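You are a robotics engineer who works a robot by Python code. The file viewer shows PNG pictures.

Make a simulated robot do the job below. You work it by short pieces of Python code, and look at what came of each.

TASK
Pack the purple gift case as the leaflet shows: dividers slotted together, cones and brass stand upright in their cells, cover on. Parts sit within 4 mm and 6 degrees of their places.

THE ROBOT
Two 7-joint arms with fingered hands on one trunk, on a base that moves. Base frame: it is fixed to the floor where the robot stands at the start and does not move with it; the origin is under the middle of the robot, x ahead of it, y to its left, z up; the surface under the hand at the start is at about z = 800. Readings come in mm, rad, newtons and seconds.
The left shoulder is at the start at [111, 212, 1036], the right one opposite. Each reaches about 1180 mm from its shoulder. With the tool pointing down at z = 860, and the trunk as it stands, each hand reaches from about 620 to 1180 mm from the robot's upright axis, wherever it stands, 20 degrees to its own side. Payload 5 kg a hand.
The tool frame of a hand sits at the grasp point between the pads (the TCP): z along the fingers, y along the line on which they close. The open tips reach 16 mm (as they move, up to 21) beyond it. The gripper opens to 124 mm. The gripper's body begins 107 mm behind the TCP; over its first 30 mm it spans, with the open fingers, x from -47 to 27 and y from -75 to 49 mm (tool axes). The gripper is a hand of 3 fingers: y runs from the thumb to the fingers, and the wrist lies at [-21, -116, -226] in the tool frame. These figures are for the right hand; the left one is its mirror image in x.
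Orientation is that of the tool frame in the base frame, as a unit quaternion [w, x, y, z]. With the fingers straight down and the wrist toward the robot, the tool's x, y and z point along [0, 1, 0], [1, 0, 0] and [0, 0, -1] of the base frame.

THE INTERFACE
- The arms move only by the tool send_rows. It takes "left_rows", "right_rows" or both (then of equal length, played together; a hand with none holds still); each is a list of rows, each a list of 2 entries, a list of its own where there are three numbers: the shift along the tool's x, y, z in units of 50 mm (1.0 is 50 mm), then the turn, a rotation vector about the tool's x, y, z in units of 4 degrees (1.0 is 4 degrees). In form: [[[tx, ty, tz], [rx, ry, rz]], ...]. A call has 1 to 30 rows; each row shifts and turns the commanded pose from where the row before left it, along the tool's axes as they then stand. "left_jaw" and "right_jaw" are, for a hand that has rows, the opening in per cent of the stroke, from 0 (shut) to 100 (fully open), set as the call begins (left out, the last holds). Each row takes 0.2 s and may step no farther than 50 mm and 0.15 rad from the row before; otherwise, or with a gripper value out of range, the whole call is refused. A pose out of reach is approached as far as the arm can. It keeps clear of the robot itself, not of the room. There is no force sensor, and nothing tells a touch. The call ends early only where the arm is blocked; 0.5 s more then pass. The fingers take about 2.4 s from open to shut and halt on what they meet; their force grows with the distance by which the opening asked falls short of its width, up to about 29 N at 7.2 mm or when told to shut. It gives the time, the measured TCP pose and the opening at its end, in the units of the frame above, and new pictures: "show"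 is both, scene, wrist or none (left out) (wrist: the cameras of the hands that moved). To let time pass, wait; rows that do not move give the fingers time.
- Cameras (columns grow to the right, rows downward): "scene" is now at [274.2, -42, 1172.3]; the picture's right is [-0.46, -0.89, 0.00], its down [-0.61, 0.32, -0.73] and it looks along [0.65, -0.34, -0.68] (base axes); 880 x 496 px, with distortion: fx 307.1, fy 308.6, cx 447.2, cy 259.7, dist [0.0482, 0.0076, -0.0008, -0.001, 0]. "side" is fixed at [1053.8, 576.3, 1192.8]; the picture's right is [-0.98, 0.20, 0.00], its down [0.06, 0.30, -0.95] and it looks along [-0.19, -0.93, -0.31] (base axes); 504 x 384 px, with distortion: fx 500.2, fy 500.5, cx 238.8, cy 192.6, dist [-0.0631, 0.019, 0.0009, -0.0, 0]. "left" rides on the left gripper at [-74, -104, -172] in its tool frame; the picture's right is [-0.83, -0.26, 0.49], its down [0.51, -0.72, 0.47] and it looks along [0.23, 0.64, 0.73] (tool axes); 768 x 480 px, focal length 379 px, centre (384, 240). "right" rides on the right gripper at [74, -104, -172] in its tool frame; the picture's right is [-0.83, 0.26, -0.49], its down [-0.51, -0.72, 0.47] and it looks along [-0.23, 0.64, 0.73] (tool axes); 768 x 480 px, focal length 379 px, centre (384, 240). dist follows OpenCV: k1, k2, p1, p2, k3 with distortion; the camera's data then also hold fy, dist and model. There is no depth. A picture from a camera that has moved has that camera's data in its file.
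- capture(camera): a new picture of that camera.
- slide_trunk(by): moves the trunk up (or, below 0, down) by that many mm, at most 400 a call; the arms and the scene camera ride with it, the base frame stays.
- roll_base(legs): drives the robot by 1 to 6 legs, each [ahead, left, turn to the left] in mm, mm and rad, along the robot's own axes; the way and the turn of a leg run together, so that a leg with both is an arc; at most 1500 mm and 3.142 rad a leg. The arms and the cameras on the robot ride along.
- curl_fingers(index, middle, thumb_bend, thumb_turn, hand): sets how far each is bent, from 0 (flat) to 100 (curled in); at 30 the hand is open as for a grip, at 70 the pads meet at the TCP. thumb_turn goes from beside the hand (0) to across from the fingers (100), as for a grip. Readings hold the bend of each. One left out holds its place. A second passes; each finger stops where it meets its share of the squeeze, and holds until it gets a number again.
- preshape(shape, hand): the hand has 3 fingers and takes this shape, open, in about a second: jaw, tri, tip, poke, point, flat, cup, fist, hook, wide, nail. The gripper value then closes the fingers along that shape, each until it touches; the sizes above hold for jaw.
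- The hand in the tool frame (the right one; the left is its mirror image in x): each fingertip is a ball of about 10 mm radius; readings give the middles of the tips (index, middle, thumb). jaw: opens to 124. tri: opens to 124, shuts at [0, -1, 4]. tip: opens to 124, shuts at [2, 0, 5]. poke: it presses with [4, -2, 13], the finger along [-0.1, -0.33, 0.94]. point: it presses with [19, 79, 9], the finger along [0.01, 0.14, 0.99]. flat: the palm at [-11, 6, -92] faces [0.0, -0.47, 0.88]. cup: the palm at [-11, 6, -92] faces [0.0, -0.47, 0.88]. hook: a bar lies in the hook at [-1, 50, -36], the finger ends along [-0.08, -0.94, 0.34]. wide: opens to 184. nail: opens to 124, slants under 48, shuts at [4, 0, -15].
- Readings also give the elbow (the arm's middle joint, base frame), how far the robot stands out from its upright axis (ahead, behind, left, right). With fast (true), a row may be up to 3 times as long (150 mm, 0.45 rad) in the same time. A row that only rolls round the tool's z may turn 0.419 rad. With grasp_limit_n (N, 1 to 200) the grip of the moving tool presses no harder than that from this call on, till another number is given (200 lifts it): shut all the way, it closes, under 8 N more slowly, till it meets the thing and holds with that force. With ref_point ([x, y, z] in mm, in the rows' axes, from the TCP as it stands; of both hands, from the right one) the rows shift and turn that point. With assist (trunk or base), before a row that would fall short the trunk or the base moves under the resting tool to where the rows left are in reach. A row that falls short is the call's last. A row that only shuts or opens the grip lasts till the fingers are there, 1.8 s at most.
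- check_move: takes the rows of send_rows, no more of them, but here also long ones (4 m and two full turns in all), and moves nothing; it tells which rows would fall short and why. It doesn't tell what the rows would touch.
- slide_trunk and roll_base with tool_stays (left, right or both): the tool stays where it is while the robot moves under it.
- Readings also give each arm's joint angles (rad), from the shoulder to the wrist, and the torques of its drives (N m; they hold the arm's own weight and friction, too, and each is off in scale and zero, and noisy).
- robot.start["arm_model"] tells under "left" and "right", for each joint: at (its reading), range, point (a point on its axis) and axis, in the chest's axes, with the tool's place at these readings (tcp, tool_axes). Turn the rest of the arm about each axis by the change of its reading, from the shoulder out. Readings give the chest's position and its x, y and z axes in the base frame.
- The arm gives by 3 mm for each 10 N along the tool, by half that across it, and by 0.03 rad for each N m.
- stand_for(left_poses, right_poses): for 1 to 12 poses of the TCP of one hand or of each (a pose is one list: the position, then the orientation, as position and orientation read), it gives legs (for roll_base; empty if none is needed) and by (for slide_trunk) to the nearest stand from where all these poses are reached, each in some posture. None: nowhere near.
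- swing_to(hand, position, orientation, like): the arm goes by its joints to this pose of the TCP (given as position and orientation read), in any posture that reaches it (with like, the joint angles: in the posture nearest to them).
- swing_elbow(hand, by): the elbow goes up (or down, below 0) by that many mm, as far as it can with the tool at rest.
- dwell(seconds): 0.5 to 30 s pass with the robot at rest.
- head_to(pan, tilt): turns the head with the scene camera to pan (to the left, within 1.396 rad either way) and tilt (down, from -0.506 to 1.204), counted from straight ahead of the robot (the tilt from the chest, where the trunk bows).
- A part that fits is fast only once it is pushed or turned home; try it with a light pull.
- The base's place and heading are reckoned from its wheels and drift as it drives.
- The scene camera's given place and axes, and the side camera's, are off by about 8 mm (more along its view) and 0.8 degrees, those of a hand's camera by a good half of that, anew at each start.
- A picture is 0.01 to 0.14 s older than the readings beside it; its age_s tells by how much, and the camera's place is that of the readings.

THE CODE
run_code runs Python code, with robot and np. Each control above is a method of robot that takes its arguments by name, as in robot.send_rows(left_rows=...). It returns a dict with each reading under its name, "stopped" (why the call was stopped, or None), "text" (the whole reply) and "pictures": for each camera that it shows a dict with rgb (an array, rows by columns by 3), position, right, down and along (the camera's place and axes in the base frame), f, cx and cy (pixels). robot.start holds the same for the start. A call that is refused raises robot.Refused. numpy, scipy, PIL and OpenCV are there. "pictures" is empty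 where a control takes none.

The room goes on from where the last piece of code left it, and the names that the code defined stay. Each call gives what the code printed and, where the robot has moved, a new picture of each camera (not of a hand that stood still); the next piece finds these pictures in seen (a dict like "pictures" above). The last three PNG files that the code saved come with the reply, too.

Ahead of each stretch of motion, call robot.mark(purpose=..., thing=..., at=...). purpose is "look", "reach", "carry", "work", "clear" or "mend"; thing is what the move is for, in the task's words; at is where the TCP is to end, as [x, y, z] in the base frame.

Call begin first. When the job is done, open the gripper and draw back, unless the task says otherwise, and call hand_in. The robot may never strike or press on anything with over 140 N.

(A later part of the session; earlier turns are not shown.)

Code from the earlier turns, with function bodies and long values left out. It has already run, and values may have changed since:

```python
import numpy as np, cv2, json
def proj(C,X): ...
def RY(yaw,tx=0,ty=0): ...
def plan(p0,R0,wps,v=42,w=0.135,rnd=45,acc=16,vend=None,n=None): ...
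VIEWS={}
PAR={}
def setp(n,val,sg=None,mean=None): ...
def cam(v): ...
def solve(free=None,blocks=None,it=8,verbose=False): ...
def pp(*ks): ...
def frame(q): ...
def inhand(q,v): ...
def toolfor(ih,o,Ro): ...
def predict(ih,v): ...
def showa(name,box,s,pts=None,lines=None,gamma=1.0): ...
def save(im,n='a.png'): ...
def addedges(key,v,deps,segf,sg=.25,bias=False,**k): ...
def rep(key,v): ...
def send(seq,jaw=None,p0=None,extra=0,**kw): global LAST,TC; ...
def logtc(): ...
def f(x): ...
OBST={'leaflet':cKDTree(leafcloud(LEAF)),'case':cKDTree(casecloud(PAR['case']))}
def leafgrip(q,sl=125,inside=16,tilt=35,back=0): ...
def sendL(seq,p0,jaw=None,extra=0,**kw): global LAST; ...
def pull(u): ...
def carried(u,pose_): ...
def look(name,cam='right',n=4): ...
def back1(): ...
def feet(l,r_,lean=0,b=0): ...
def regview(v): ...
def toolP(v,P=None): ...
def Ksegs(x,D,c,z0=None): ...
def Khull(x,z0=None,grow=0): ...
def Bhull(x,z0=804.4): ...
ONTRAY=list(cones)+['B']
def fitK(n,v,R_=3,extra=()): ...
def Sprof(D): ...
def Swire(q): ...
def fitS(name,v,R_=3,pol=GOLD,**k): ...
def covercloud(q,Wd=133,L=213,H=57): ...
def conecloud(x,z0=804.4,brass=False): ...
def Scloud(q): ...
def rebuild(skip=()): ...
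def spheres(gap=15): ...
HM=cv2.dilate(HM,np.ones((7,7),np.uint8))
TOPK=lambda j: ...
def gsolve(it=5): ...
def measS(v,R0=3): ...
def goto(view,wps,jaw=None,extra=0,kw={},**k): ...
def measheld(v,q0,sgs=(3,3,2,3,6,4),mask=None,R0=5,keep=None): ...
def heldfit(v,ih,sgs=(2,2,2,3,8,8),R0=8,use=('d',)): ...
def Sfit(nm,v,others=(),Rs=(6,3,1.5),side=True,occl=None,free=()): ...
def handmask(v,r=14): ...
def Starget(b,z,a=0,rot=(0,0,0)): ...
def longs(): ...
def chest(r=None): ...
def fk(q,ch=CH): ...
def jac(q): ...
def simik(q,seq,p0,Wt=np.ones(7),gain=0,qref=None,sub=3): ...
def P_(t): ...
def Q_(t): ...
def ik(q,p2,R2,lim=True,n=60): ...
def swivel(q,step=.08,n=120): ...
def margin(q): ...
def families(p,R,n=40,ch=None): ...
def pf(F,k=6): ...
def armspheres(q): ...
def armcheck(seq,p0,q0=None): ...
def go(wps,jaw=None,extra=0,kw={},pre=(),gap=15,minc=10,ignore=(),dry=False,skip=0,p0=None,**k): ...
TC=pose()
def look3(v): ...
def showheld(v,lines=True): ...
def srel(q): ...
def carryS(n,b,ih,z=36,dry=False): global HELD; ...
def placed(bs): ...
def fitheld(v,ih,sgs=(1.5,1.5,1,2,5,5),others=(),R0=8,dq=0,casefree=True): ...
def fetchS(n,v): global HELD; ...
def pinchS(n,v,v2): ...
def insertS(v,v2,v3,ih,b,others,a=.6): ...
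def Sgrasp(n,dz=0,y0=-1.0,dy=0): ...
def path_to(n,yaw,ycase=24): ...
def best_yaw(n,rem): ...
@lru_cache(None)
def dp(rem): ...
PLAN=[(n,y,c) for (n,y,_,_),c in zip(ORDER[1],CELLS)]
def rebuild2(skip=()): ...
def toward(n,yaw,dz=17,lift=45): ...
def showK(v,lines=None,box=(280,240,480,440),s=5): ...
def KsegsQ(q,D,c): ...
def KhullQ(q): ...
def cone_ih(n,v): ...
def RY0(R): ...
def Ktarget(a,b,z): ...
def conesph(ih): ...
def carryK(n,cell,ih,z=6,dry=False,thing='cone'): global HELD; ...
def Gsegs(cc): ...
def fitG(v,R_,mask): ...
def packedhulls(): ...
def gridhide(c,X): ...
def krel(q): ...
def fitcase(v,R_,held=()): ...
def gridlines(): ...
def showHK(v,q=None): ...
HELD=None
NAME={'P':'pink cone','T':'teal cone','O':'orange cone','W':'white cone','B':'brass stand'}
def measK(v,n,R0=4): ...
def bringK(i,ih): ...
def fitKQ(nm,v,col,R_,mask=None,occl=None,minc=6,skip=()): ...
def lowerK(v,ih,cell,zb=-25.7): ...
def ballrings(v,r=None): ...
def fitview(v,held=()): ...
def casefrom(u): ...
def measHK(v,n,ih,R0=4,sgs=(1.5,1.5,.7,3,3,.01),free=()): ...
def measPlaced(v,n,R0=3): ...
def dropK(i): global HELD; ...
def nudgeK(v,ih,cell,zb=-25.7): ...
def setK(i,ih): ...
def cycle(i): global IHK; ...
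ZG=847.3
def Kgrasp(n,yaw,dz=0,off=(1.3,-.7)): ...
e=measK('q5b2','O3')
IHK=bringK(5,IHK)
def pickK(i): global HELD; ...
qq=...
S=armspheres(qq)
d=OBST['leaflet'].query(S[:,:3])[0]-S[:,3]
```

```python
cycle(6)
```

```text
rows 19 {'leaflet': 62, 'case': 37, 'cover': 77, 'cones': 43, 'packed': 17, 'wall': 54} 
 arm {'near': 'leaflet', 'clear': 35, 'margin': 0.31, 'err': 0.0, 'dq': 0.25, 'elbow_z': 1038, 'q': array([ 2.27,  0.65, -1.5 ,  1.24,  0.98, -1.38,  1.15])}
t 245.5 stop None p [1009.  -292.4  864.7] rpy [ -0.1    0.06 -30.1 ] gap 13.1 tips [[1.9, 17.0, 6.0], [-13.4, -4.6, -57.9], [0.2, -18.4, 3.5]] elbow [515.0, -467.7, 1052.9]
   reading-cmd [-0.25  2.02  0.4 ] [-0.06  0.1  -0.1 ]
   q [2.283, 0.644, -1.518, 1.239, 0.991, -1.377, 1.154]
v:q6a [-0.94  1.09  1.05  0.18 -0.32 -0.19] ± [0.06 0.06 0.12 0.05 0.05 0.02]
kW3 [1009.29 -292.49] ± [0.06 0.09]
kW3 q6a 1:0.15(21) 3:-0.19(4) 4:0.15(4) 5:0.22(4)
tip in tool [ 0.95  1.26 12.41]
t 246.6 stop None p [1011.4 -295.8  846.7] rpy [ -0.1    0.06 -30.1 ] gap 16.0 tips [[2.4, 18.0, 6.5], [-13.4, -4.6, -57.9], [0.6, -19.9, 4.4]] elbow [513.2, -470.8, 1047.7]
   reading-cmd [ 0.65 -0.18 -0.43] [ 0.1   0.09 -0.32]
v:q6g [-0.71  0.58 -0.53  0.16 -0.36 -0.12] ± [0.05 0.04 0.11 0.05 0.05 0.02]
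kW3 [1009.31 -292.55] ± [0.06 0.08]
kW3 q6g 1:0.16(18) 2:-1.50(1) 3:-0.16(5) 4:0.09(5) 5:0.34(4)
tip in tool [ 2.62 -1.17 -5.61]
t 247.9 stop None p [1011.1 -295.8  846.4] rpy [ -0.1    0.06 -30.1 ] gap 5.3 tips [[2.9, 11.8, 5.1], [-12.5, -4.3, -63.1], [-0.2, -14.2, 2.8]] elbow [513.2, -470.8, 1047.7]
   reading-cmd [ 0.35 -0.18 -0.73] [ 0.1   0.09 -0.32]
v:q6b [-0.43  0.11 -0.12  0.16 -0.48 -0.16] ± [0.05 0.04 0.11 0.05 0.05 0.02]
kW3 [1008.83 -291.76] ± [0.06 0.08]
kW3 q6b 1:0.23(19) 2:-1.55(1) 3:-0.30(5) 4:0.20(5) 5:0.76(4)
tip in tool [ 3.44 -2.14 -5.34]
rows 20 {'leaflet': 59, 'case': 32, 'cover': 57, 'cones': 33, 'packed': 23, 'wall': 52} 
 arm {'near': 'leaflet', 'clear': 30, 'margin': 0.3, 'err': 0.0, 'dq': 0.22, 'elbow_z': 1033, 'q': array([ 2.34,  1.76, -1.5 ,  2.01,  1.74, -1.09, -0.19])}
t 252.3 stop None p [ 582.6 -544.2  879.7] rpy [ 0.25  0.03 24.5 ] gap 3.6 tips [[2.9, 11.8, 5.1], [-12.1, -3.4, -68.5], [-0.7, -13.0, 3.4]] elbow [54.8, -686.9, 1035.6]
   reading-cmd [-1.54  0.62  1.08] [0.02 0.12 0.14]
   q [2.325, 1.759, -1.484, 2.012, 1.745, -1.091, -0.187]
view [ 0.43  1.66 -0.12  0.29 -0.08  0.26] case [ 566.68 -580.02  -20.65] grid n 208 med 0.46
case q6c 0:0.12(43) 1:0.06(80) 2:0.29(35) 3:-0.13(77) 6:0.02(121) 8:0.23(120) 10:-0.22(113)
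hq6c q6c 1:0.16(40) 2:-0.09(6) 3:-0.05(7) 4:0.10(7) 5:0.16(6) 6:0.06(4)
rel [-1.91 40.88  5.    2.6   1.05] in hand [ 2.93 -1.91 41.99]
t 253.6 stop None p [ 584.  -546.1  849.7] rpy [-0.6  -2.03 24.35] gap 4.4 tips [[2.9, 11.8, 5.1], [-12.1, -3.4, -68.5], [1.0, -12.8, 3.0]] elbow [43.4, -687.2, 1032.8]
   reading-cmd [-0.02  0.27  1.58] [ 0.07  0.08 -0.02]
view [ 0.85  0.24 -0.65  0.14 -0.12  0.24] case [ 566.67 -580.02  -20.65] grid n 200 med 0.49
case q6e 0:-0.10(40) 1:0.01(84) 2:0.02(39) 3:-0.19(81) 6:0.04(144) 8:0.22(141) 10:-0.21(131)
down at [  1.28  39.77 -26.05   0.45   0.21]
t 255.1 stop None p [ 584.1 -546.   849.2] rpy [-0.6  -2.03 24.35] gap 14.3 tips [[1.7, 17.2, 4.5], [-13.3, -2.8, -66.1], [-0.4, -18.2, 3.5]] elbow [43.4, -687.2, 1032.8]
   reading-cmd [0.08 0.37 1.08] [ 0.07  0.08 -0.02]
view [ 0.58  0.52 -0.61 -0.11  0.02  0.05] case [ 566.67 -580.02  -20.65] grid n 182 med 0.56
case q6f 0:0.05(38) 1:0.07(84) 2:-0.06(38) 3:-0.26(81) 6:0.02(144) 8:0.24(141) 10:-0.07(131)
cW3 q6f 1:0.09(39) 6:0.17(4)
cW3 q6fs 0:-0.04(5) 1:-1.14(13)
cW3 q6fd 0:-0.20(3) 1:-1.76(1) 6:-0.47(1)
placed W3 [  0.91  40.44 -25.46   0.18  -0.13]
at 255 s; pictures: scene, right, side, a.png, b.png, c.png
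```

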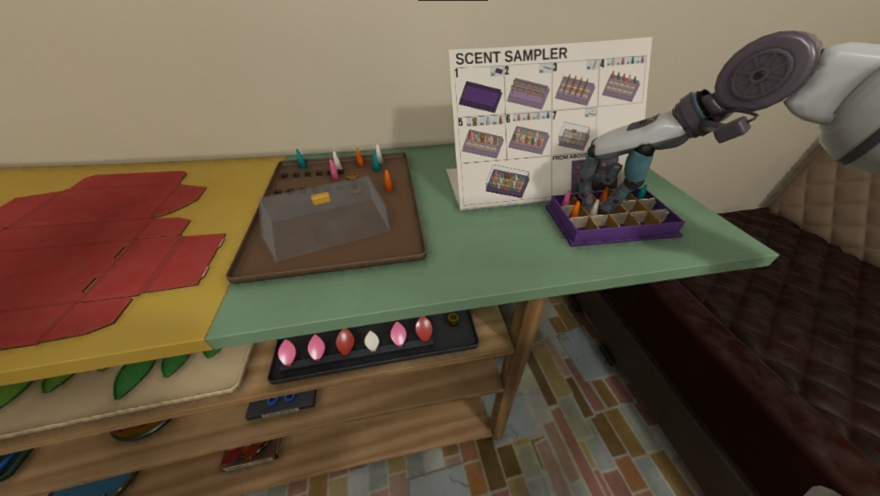

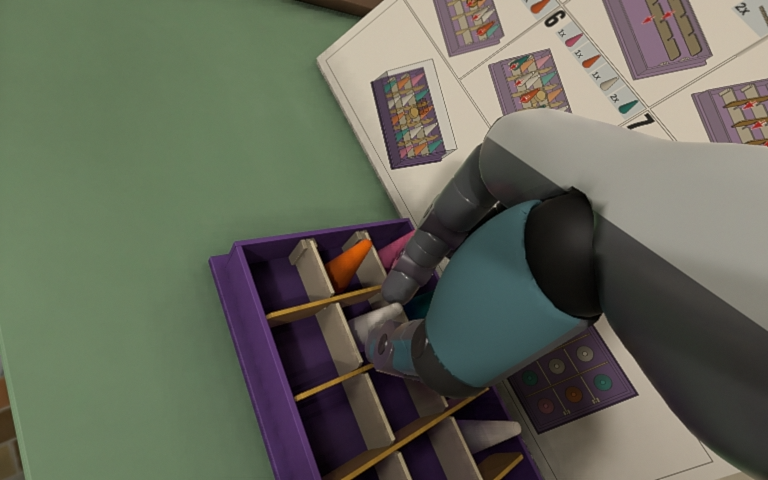

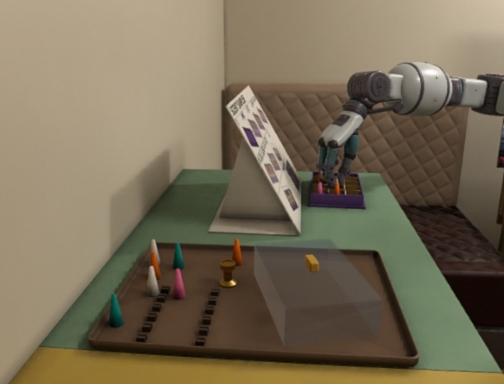

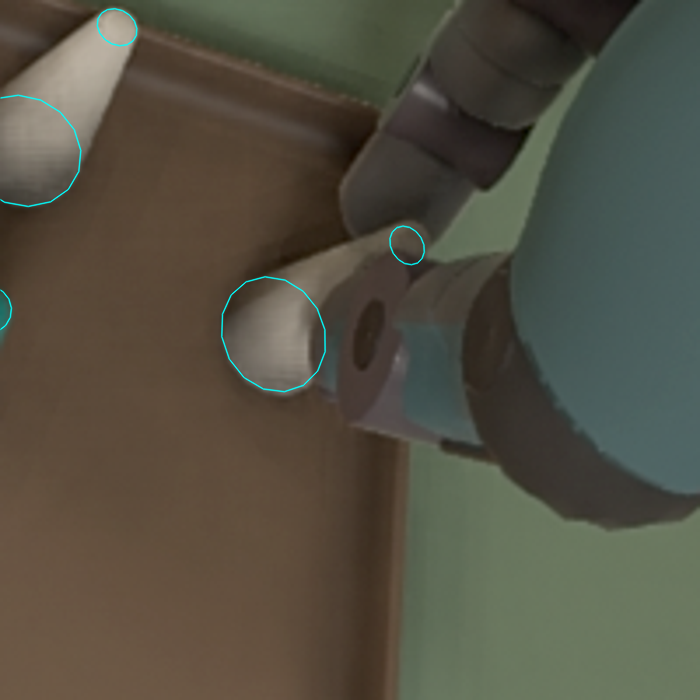

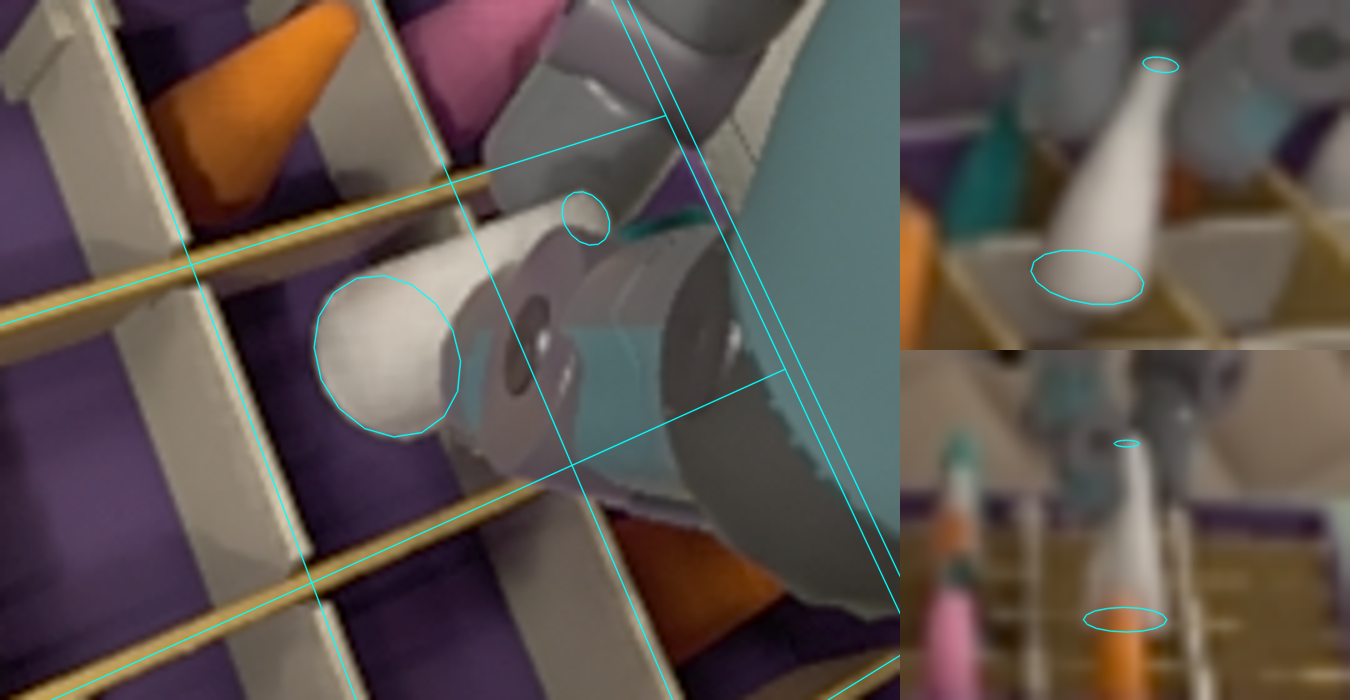

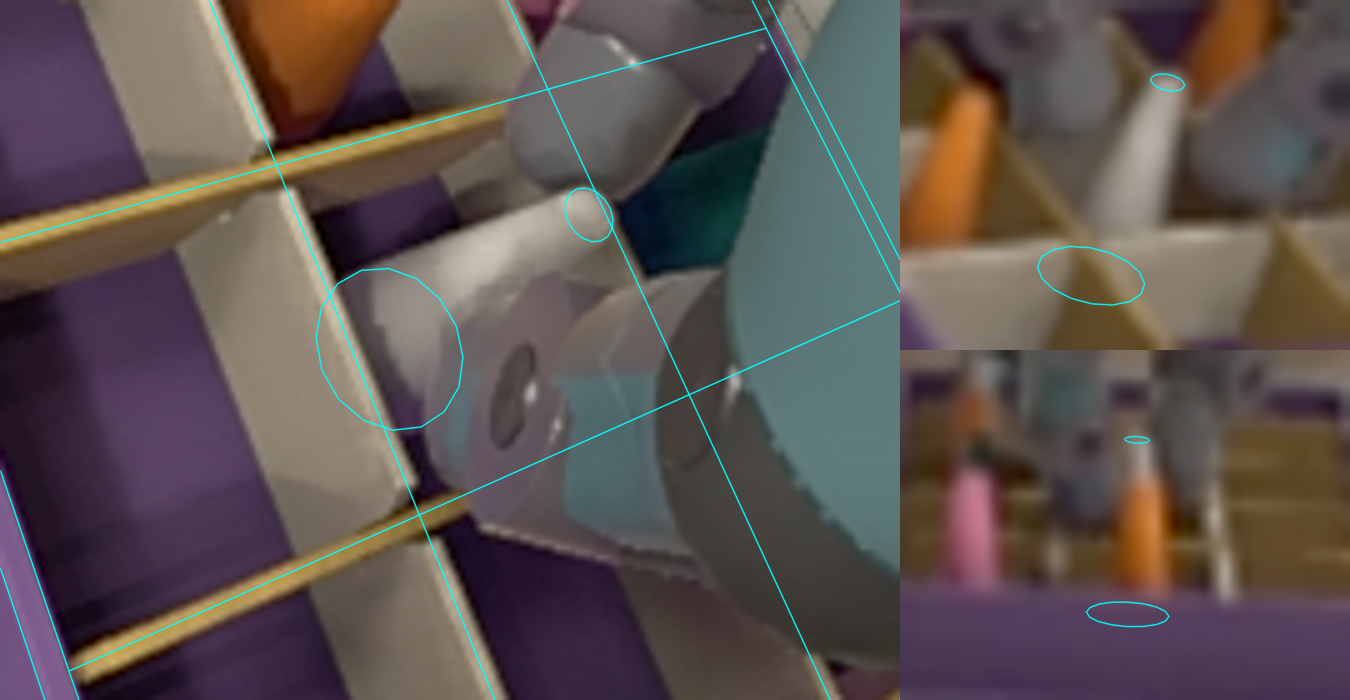

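```python
def circsegs(x,r,z,fs,dl=.17):
    return [((x[0]+r*np.cos(f-dl)/np.cos(dl)*(1-dl*dl/6),x[1]+r*np.sin(f-dl)/np.cos(dl)*(1-dl*dl/6),z),(x[0]+r*np.cos(f+dl)/np.cos(dl)*(1-dl*dl/6),x[1]+r*np.sin(f+dl)/np.cos(dl)*(1-dl*dl/6),z),(np.cos(f),np.sin(f),0)) for f in fs]
FT=np.pi+np.arange(-4,5)*.36; FF=np.arange(-3,4)*.36
def Bsegs(x,D,c,z0=806.3):
    H,rt,rf,hf=D; ph=np.arctan2(c[1]-x[1],c[0]-x[0])
    return np.array(circsegs(x,rt,z0+H,ph+FT)+circsegs(x,rf,z0+hf,ph+FF),float)
setp('Bdim',[37,13.3,13.5,.3],[3,1,1,.3]); setp('kB',[926.8,-149.5],(4,4))
VB=['n0','n1','q1a','q1b','q3a','q3b','q4a','q4b','q5a','q5b','q5g','q6a']
def fitB(v,R_,mask=None):
    C=cam(v); addedges('kB',v,['kB','Bdim'],lambda P:Bsegs(P['kB'],P['Bdim'],C['c']),R_=R_,pol=[(1,.7,-1)]*16,mask=mask,minc=5,step=1.5,bias=True)
for R_ in (5,3,1.5):
    for v in VB: fitB(v,R_)
    solve(free=['kB','Bdim'])
pp('kB','Bdim')
def Bhull(x,z0=806.3):
    H,rt,rf,hf=PAR['Bdim']; f=np.linspace(0,2*np.pi,33); return [np.c_[x[0]+r*np.cos(f),x[1]+r*np.sin(f),0*f+zz] for r,zz in ((rf,z0),(rt,z0+H))]
ims=[]
for v in ('n1','q3a','q4a','q1b','q6a'):
    c=proj(cam(v),np.r_[PAR['kB'],825]); ims.append(showa(v,(int(c[0]-55),int(c[1]-55),int(c[0]+55),int(c[1]+55)),4,lines=Bhull(PAR['kB']),gamma=.6)); rep('kB',v)
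c=proj(cam('q6fd'),np.r_[PAR['kB'],825]); ims.append(showa('q6fd',(int(c[0]-20),int(c[1]-20),int(c[0]+20),int(c[1]+20)),11,gamma=.6))
save(np.vstack([np.hstack(ims[:3]),np.hstack(ims[3:])]),'a.png')
```

```text
kB [ 928.04 -150.2 ] ± [0.01 0.01]
Bdim [37.42 12.85 13.9   1.72] ± [0.04 0.01 0.01 0.05]
kB n1 0:-0.02(7) 1:0.08(7) 2:-0.05(7) 3:-0.03(8) 4:-0.07(8) 5:0.00(9) 6:0.09(9) 7:0.07(8) 8:0.27(8) 9:0.21(7) 10:0.06(7) 11:0.02(8) 12:0.05(8) 13:-0.02(8) 14:-0.16(8) 15:-0.16(7)
kB q3a 0:0.68(5) 1:0.67(5) 2:0.39(5) 3:0.39(3) 4:-0.17(3) 5:0.10(5) 6:-0.02(5) 7:-0.13(5) 8:-0.21(5) 9:-0.42(5) 10:-0.36(5) 11:0.03(5) 12:0.22(5) 13:0.10(5) 14:0.02(5) 15:0.29(5)
kB q4a 0:0.02(4) 1:-0.01(4) 2:-0.05(5) 3:-0.01(5) 4:0.01(5) 5:0.07(5) 6:0.10(5) 7:0.15(4) 8:0.10(4) 9:-0.23(4) 10:-0.16(5) 11:0.01(5) 12:0.04(5) 13:0.22(5) 14:0.12(5) 15:-0.20(4)
kB q1b 0:0.36(7) 1:0.29(7) 2:0.17(7) 3:0.00(8) 4:0.04(9) 5:-0.06(9) 6:-0.02(9) 7:-0.07(8) 8:-0.18(8) 9:-0.15(7) 10:-0.23(8) 11:-0.16(8) 12:-0.11(9) 13:-0.35(8) 14:-0.15(8) 15:0.12(7)
Traceback (most recent call last):
  File "code136", line 21, in <module>
    save(np.vstack([np.hstack(ims[:3]),np.hstack(ims[3:])]),'a.png')
         ~~~~~~~~~^^^^^^^^^^^^^^^^^^^^^^^^^^^^^^^^^^^^^^^^^
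ValueError: all the input array dimensions except for the concatenation axis must match exactly, but along dimension 1, the array at index 0 has size 1320 and the array at index 1 has size 1316
at 255 s; pictures: none, as the robot has not moved
```

```python
ims=[cv2.resize(a,(440,440)) for a in ims]
save(np.vstack([np.hstack(ims[:3]),np.hstack(ims[3:])]),'a.png')
# the leaflet's picture of the stand
save(np.hstack([showa('n2',(455,0,535,80),8,gamma=.8),showa('j1',(570,70,650,150),8,gamma=.8)]),'b.png')
```

```text
at 255 s; pictures: a.png, b.png
```

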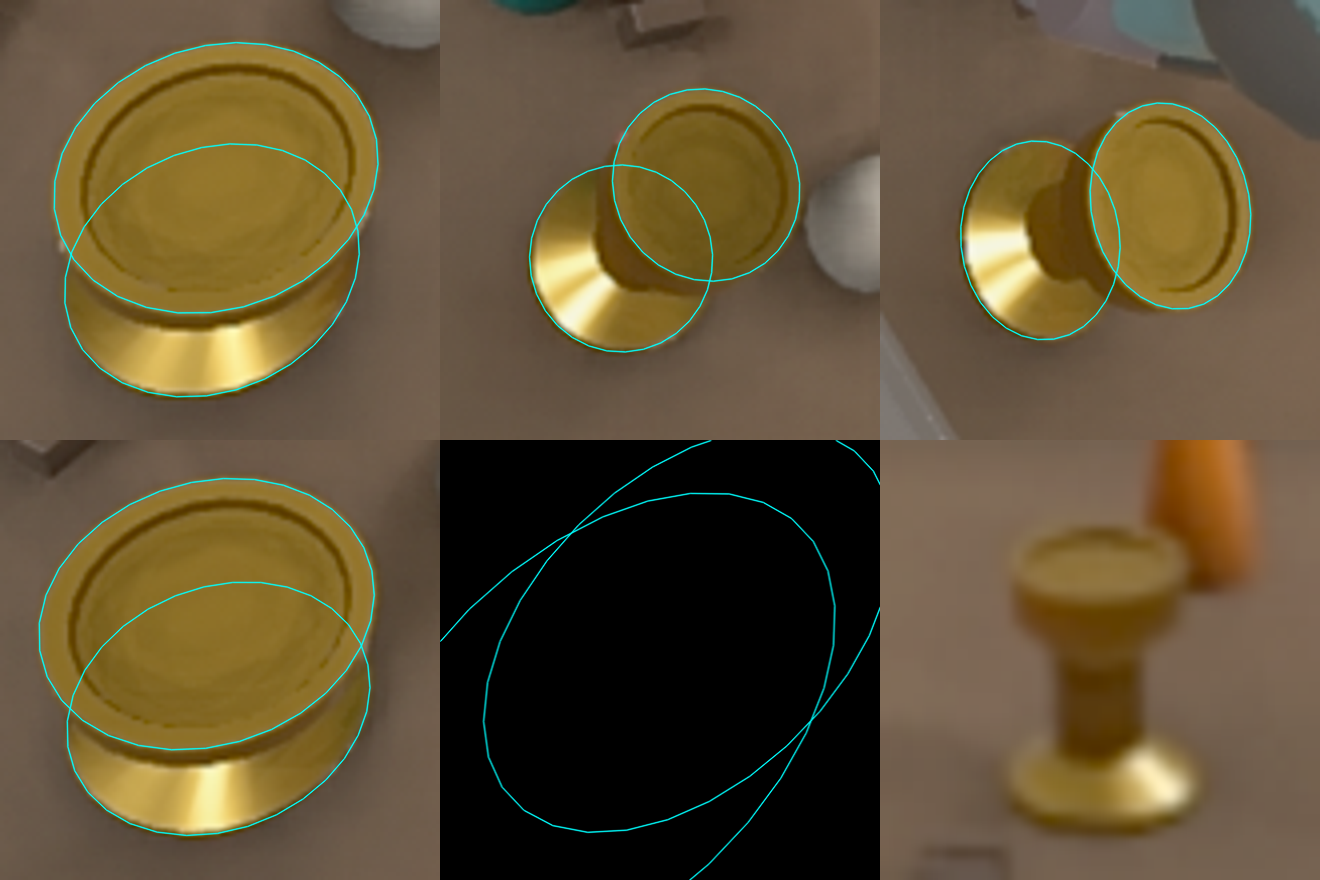

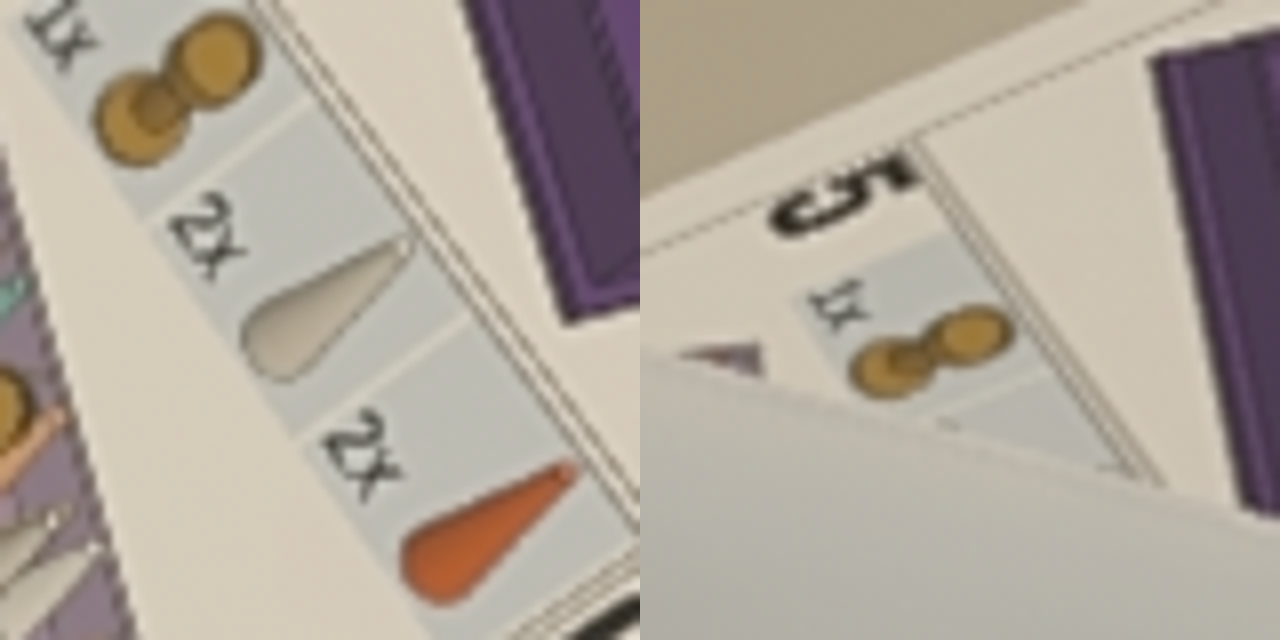

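```python
def Bgrasp(dz=0,yaw=50):
    R=RY(yaw); return np.r_[PAR['kB'],846.3+dz]-R[:,0]*1.0-R[:,1]*(-.7),R
def measB(v):
    look(v)
    for R_ in (4,2,1.5):
        for k in ONTRAY:
            if k!='B' and np.linalg.norm(PAR['k'+k]-PAR['kB'])<200: fitK(k,v,R_)
        fitB(v,R_,mask=handmask2(v))
        solve(free=['v:'+v],blocks=lambda k:k[1]==v)
    p,R=toolP(v); pp('v:'+v); rep('kB',v); e=R.T@(np.r_[PAR['kB'],843.7]-p); print('top in tool',e); return e
def handmask2(v):
    t=np.array(VIEWS[v]['r']['right_fingertips']); gap=t[0,1]-t[2,1]-20
    p,R=toolP(v); C=cam(v); m=np.zeros_like(HM)
    for s_ in spheres(gap)[[0,1,2,3,11,12,13]]:
        X=p+R@s_[:3]; d=(X-C['c'])@C['R'][:,2]; cv2.circle(m,tuple(int(a) for a in proj(C,X)),int((s_[3]+1.5)*C['f']/d+1.5),1,-1)
    return m
HELD=None; rebuild2(skip=('B',))
hp=Bgrasp(16); y0=24.3
wps=[(TC[0]+[0,0,45],TC[1]),(np.array([650,-345,925.]),RY(36)),(np.array([790,-215,935.]),RY(46)),(hp[0]+[0,0,52],hp[1]),hp]
go(wps+[Bgrasp(0)],dry=True,skip=2,gap=35)
robot.mark(purpose='reach',thing='brass stand',at=[float(x) for x in Bgrasp()[0]])
# keep the opening small while the fingers are among the cones: it widens in the second stretch
seq=plan(*TC,wps); print(len(seq),np.round([s[0][2] for s in seq[:5]]))
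```

```text
rows 18 {'leaflet': 60, 'case': 49, 'cover': 13, 'cones': 25, 'packed': 21, 'wall': 180} 
 arm {'near': 'leaflet', 'clear': 41, 'margin': 0.41, 'err': 0.0, 'dq': 0.13, 'elbow_z': 1032, 'q': array([ 2.23,  0.7 , -1.46,  1.35,  1.69, -1.03, -0.25])}
18 [857. 880. 898. 904. 911.]
at 255 s; pictures: none, as the robot has not moved
```

```python
go(wps,jaw=29,skip=1,gap=35,minc=7); logtc()
e=measB('r0'); save(showK('r0',box=(270,230,480,440)),'a.png')
```

```text
rows 18 {'leaflet': 64, 'case': 37, 'cover': 18, 'cones': 31, 'packed': 12, 'wall': 180} 
 arm {'near': 'leaflet', 'clear': 47, 'margin': 0.41, 'err': 0.0, 'dq': 0.13, 'elbow_z': 1035, 'q': array([ 2.24,  0.7 , -1.45,  1.35,  1.69, -1.05, -0.25])}
t 259.2 stop None p [ 930.6 -149.8  864.3] rpy [ 0.08 -0.22 49.76] gap 34.5 tips [[1.0, 26.9, 4.9], [-11.9, -4.0, -56.0], [0.1, -28.9, 3.5]] elbow [499.3, -489.4, 1044.0]
   reading-cmd [1.35 0.5  2.  ] [ 0.22 -0.08 -0.24]
   q [2.251, 0.698, -1.466, 1.353, 1.7, -1.045, -0.246]
v:r0 [ 0.69 -1.9  -0.63 -0.13 -0.02 -0.33] ± [0.07 0.05 0.11 0.06 0.06 0.02]
kB r0 0:-0.20(1) 1:-0.10(4) 2:-0.04(4) 3:-0.06(4) 4:-0.10(4) 5:-0.09(3) 6:0.04(3) 7:0.11(4) 8:-0.02(3) 9:-0.34(4) 10:0.00(4) 11:0.01(5) 12:-0.04(5) 13:-0.20(5) 14:-0.35(4) 15:-0.32(1)
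top in tool [ 0.63 -0.49 19.34]
at 259 s; pictures: scene, right, side, a.png
```

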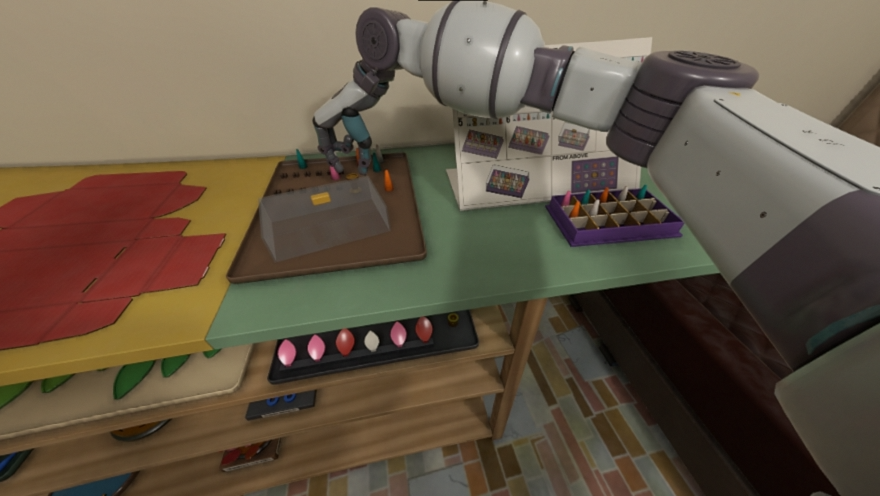

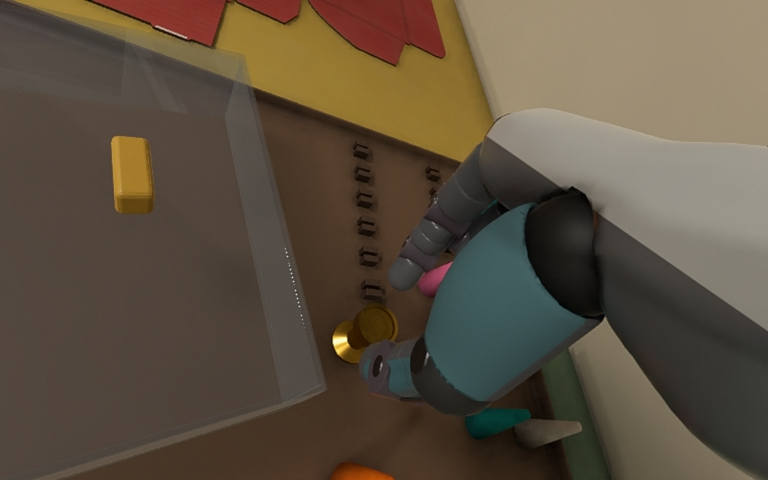

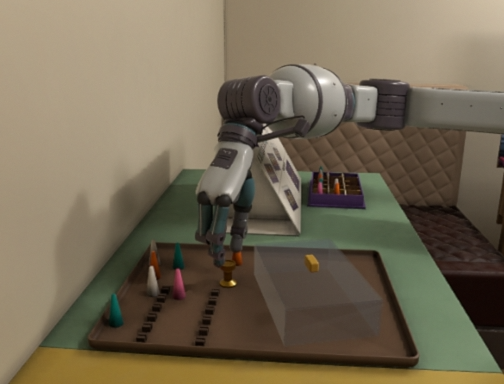

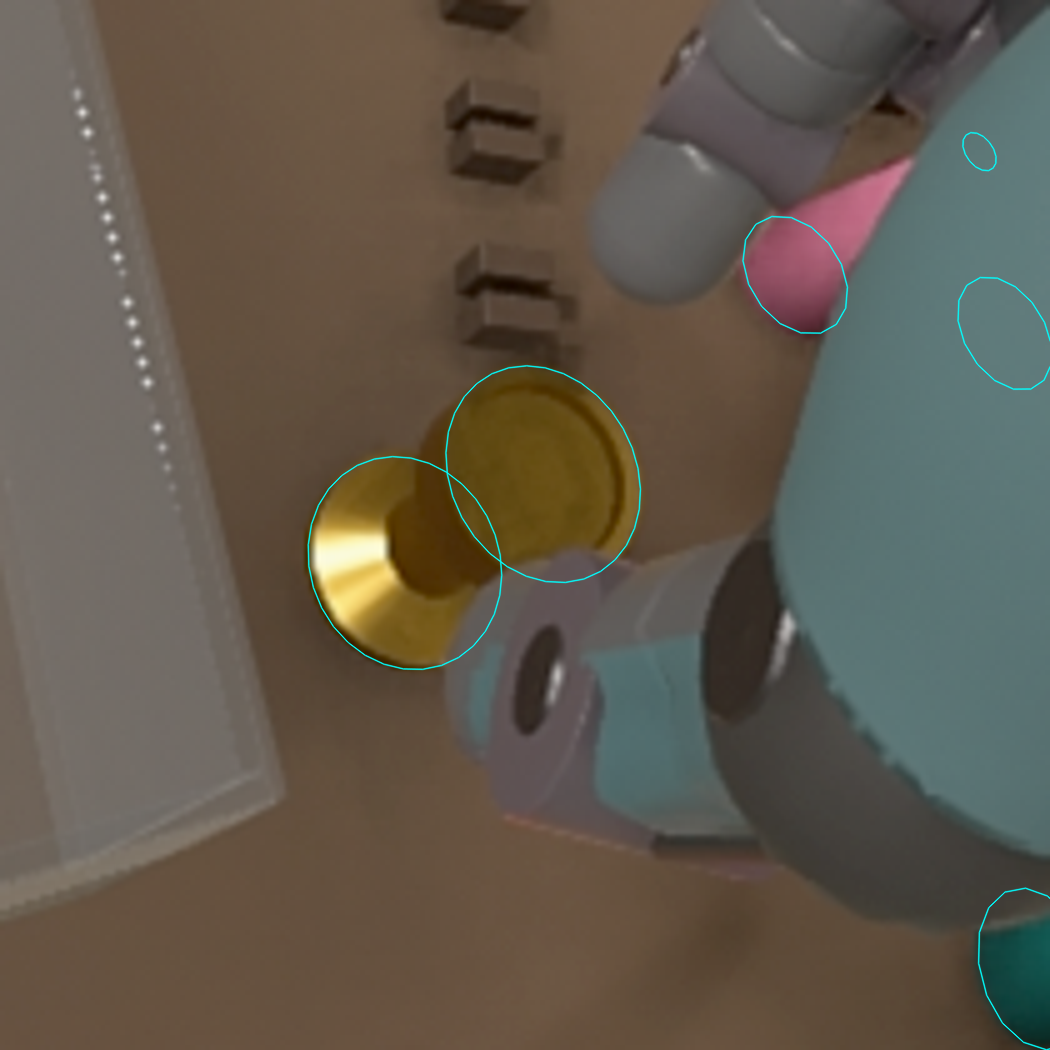

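```python
goto('r0',[Bgrasp()],v=12,acc=8)
e=measB('r1'); d=e-[1.0,-.7,2.6]; print(d)
assert np.abs(d).max()<3.5
if abs(d[0])>1.5 or abs(d[1])>2 or abs(d[2])>1.1:
    p,R=toolP('r1'); send([(p+R@d,R)],p0=(p,R)); e=measB('r1b')
r=send([TC],jaw=0,grasp_limit_n=7.5)
e=measB('r2'); save(showK('r2',box=(270,230,480,440),lines=ballrings('r2')),'a.png')
look3('r2x'); c=proj(cam('r2xd'),np.r_[PAR['kB'],835]); save(showa('r2xd',(int(c[0]-30),int(c[1]-30),int(c[0]+30),int(c[1]+30)),12,gamma=.6,lines=ballrings('r2xd')),'b.png')
```

```text
t 260.2 stop None p [ 929.4 -150.2  846.8] rpy [ 0.12 -0.32 50.23] gap 34.5 tips [[1.0, 26.9, 4.9], [-11.9, -4.0, -56.0], [0.1, -28.9, 3.5]] elbow [501.2, -491.8, 1031.3]
   reading-cmd [-0.36  0.15  1.11] [ 0.35 -0.13 -0.34]
v:r1 [-0.36  0.14 -0.37  0.01 -0.16 -0.39] ± [0.06 0.03 0.1  0.05 0.06 0.02]
kB r1 0:-0.11(4) 1:-0.16(4) 2:-0.21(4) 3:-0.00(5) 4:-0.07(5) 6:-0.27(1) 7:0.17(4) 8:0.19(4) 9:-0.19(4) 10:0.03(5) 11:-0.10(5) 12:-0.26(5) 13:-0.42(4)
top in tool [ 0.7  -0.48  3.52]
[-0.3   0.22  0.92]
t 261.7 stop None p [ 929.1 -150.1  846.9] rpy [ 0.08 -0.22 50.74] gap 18.2 tips [[1.6, 18.2, 5.7], [-12.4, -4.5, -64.3], [0.1, -23.1, 4.1]] elbow [501.2, -491.8, 1031.3]
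   reading-cmd [-0.66  0.25  1.21] [ 0.24 -0.09  0.17]
v:r2 [-0.39  0.72  2.84  1.    0.25 -0.38] ± [0.08 0.04 0.15 0.06 0.07 0.02]
kB r2 0:-0.57(2) 1:0.67(4) 2:0.23(4) 3:-0.26(5) 4:-0.71(2) 9:-0.05(4) 10:0.43(5) 11:0.89(5) 12:1.21(5) 13:1.19(5) 14:1.10(2)
top in tool [ 0.88 -0.41  5.07]
at 262 s; pictures: scene, right, side, a.png, b.png
```

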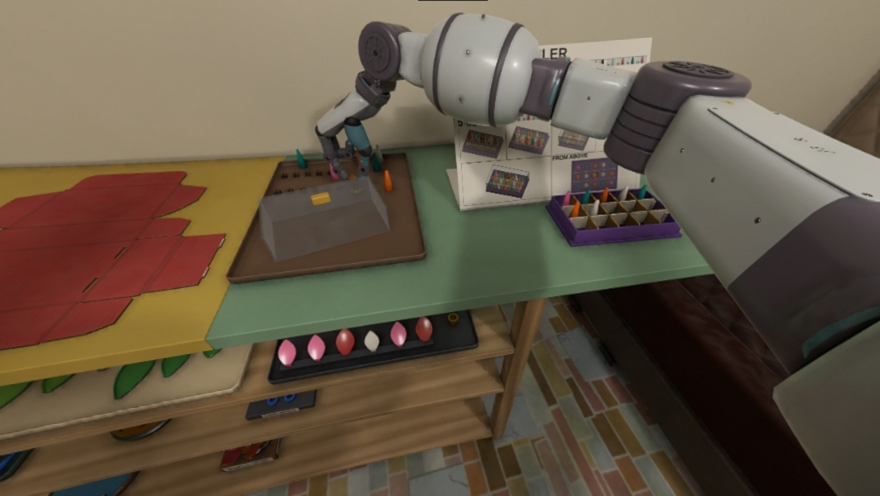

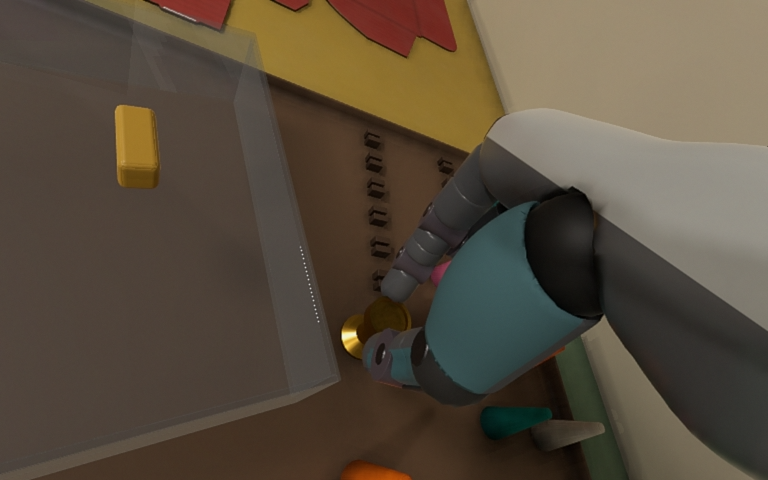

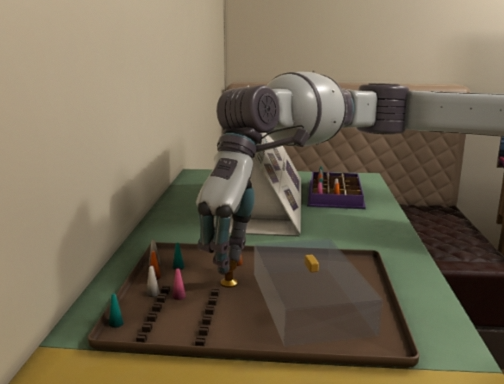

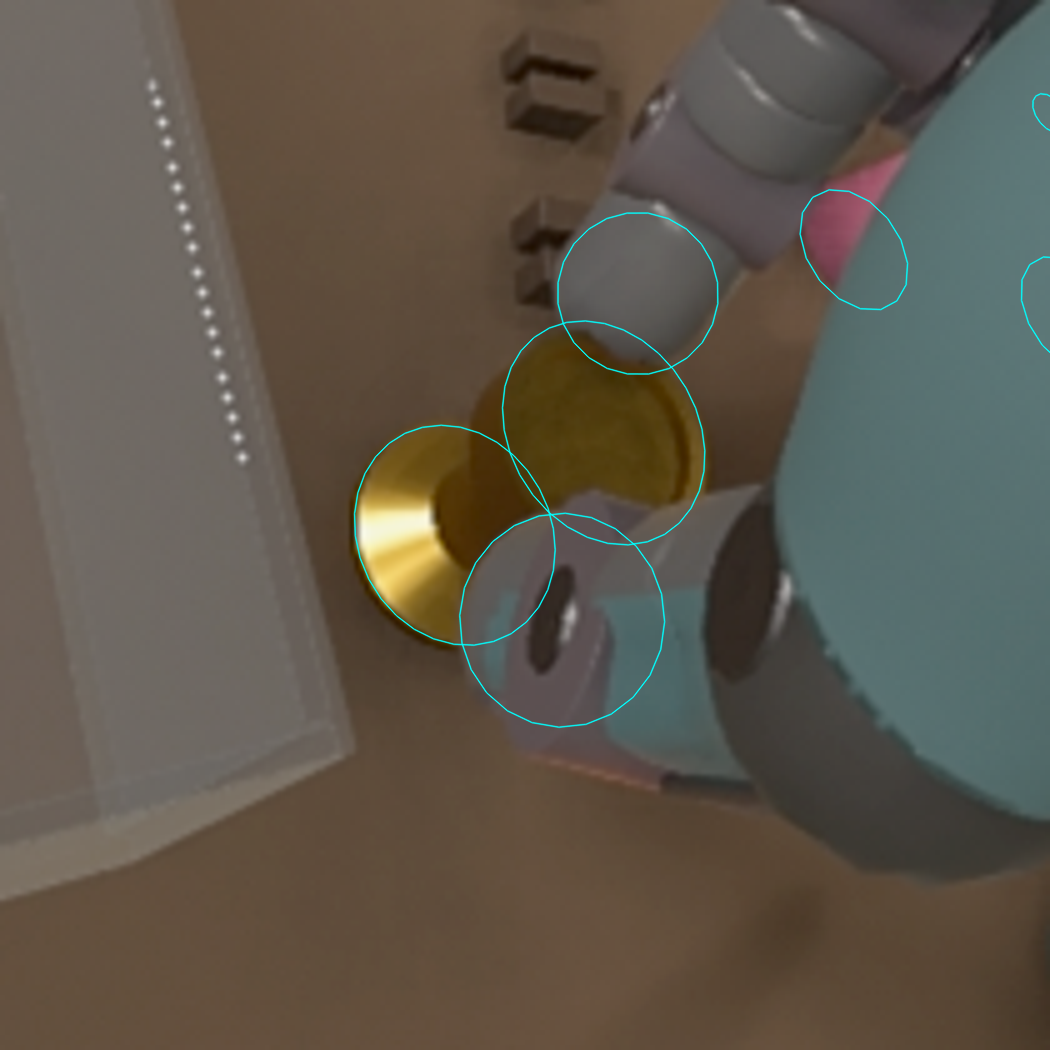

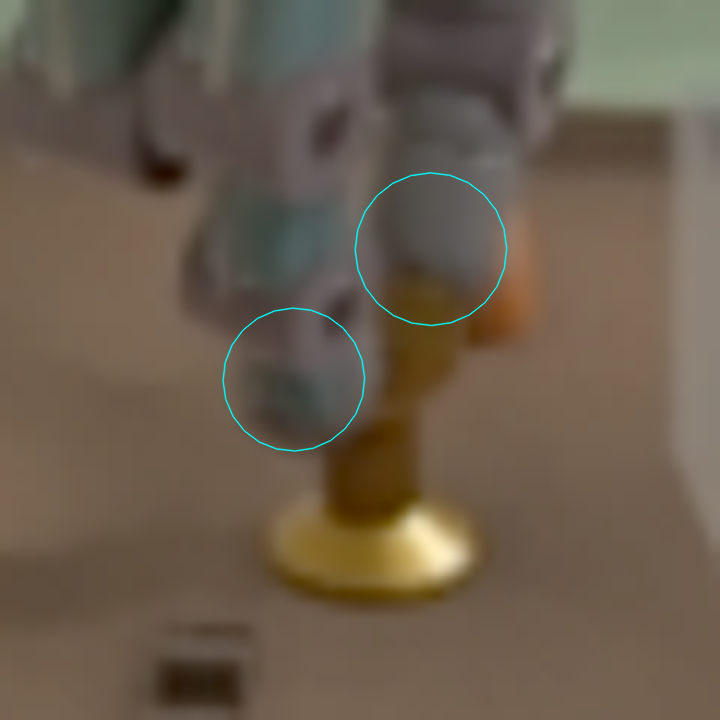

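```python
def BsegsQ(q,D,c):
    o,R=frame(q); S=Bsegs(np.zeros(2),D,R.T@(c-o),z0=0.0)
    return np.stack([o+S[:,0]@R.T,o+S[:,1]@R.T,S[:,2]@R.T],1)
def BhullQ(q):
    o,R=frame(q); return [o+l@R.T for l in Bhull(np.zeros(2),z0=0.0)]
def fitBQ(nm,v,R_,mask=None,occl=None,minc=5):
    C=cam(v); addedges(nm,v,[nm],lambda P:BsegsQ(P[nm],P['Bdim'],C['c']),R_=R_,pol=[(1,.7,-1)]*16,mask=mask,minc=minc,step=1.2,bias=True,occl=occl)
p,R=toolP('r1'); IHB=(R.T@(np.r_[PAR['kB'],806.3]-p),R.T@RY0(R)); print(IHB[0])
robot.mark(purpose='carry',thing='brass stand',at=[float(x) for x in toolfor(IHB,*Ktarget(0,0,-24))[0]])
send([(TC[0]+[0,0,5],TC[1]),(TC[0]+[0,0,12],TC[1])])
look3('r3'); v='r3'; nm='hr3'; setp(nm,predict(IHB,v),(2,2,1,4,4,.01))
for R_ in (5,3,1.5):
    fitBQ(nm,v,R_,mask=handmask2(v)); solve(free=[nm])
rep(nm,v); ih=inhand(PAR[nm],v); print(PAR[nm],ih[0],'top',ih[0]+ih[1][:,2]*37.4)
save(showa(v,(290,250,460,400),6,lines=BhullQ(PAR[nm]),gamma=.6),'a.png')
c=proj(cam('r3d'),np.r_[PAR['kB'],835]); save(showa('r3d',(int(c[0]-30),int(c[1]-30),int(c[0]+30),int(c[1]+30)),12,gamma=.6,lines=BhullQ(PAR[nm])),'b.png')
```

```text
[ 0.74 -0.72 40.92]
t 262.6 stop None p [ 929.9 -149.5  858.4] rpy [ 0.08 -0.22 50.74] gap 17.5 tips [[1.6, 18.2, 5.7], [-12.2, -3.7, -71.2], [0.1, -23.1, 4.1]] elbow [501.6, -491.2, 1039.4]
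   reading-cmd [0.14 0.85 0.71] [ 0.24 -0.09  0.17]
hr3 r3 1:-0.42(3) 2:0.07(6) 3:0.07(6) 4:0.07(5) 8:-0.11(4) 9:-0.09(5) 10:0.02(6) 11:0.15(6) 12:0.07(6) 13:0.01(6) 14:-0.08(5)
[ 928.88 -151.52  817.25   -0.01   -0.93   50.64] [ 0.6  -1.61 41.82] top [ 0.61 -2.16  4.43]
at 263 s; pictures: scene, right, side, a.png, b.png
```

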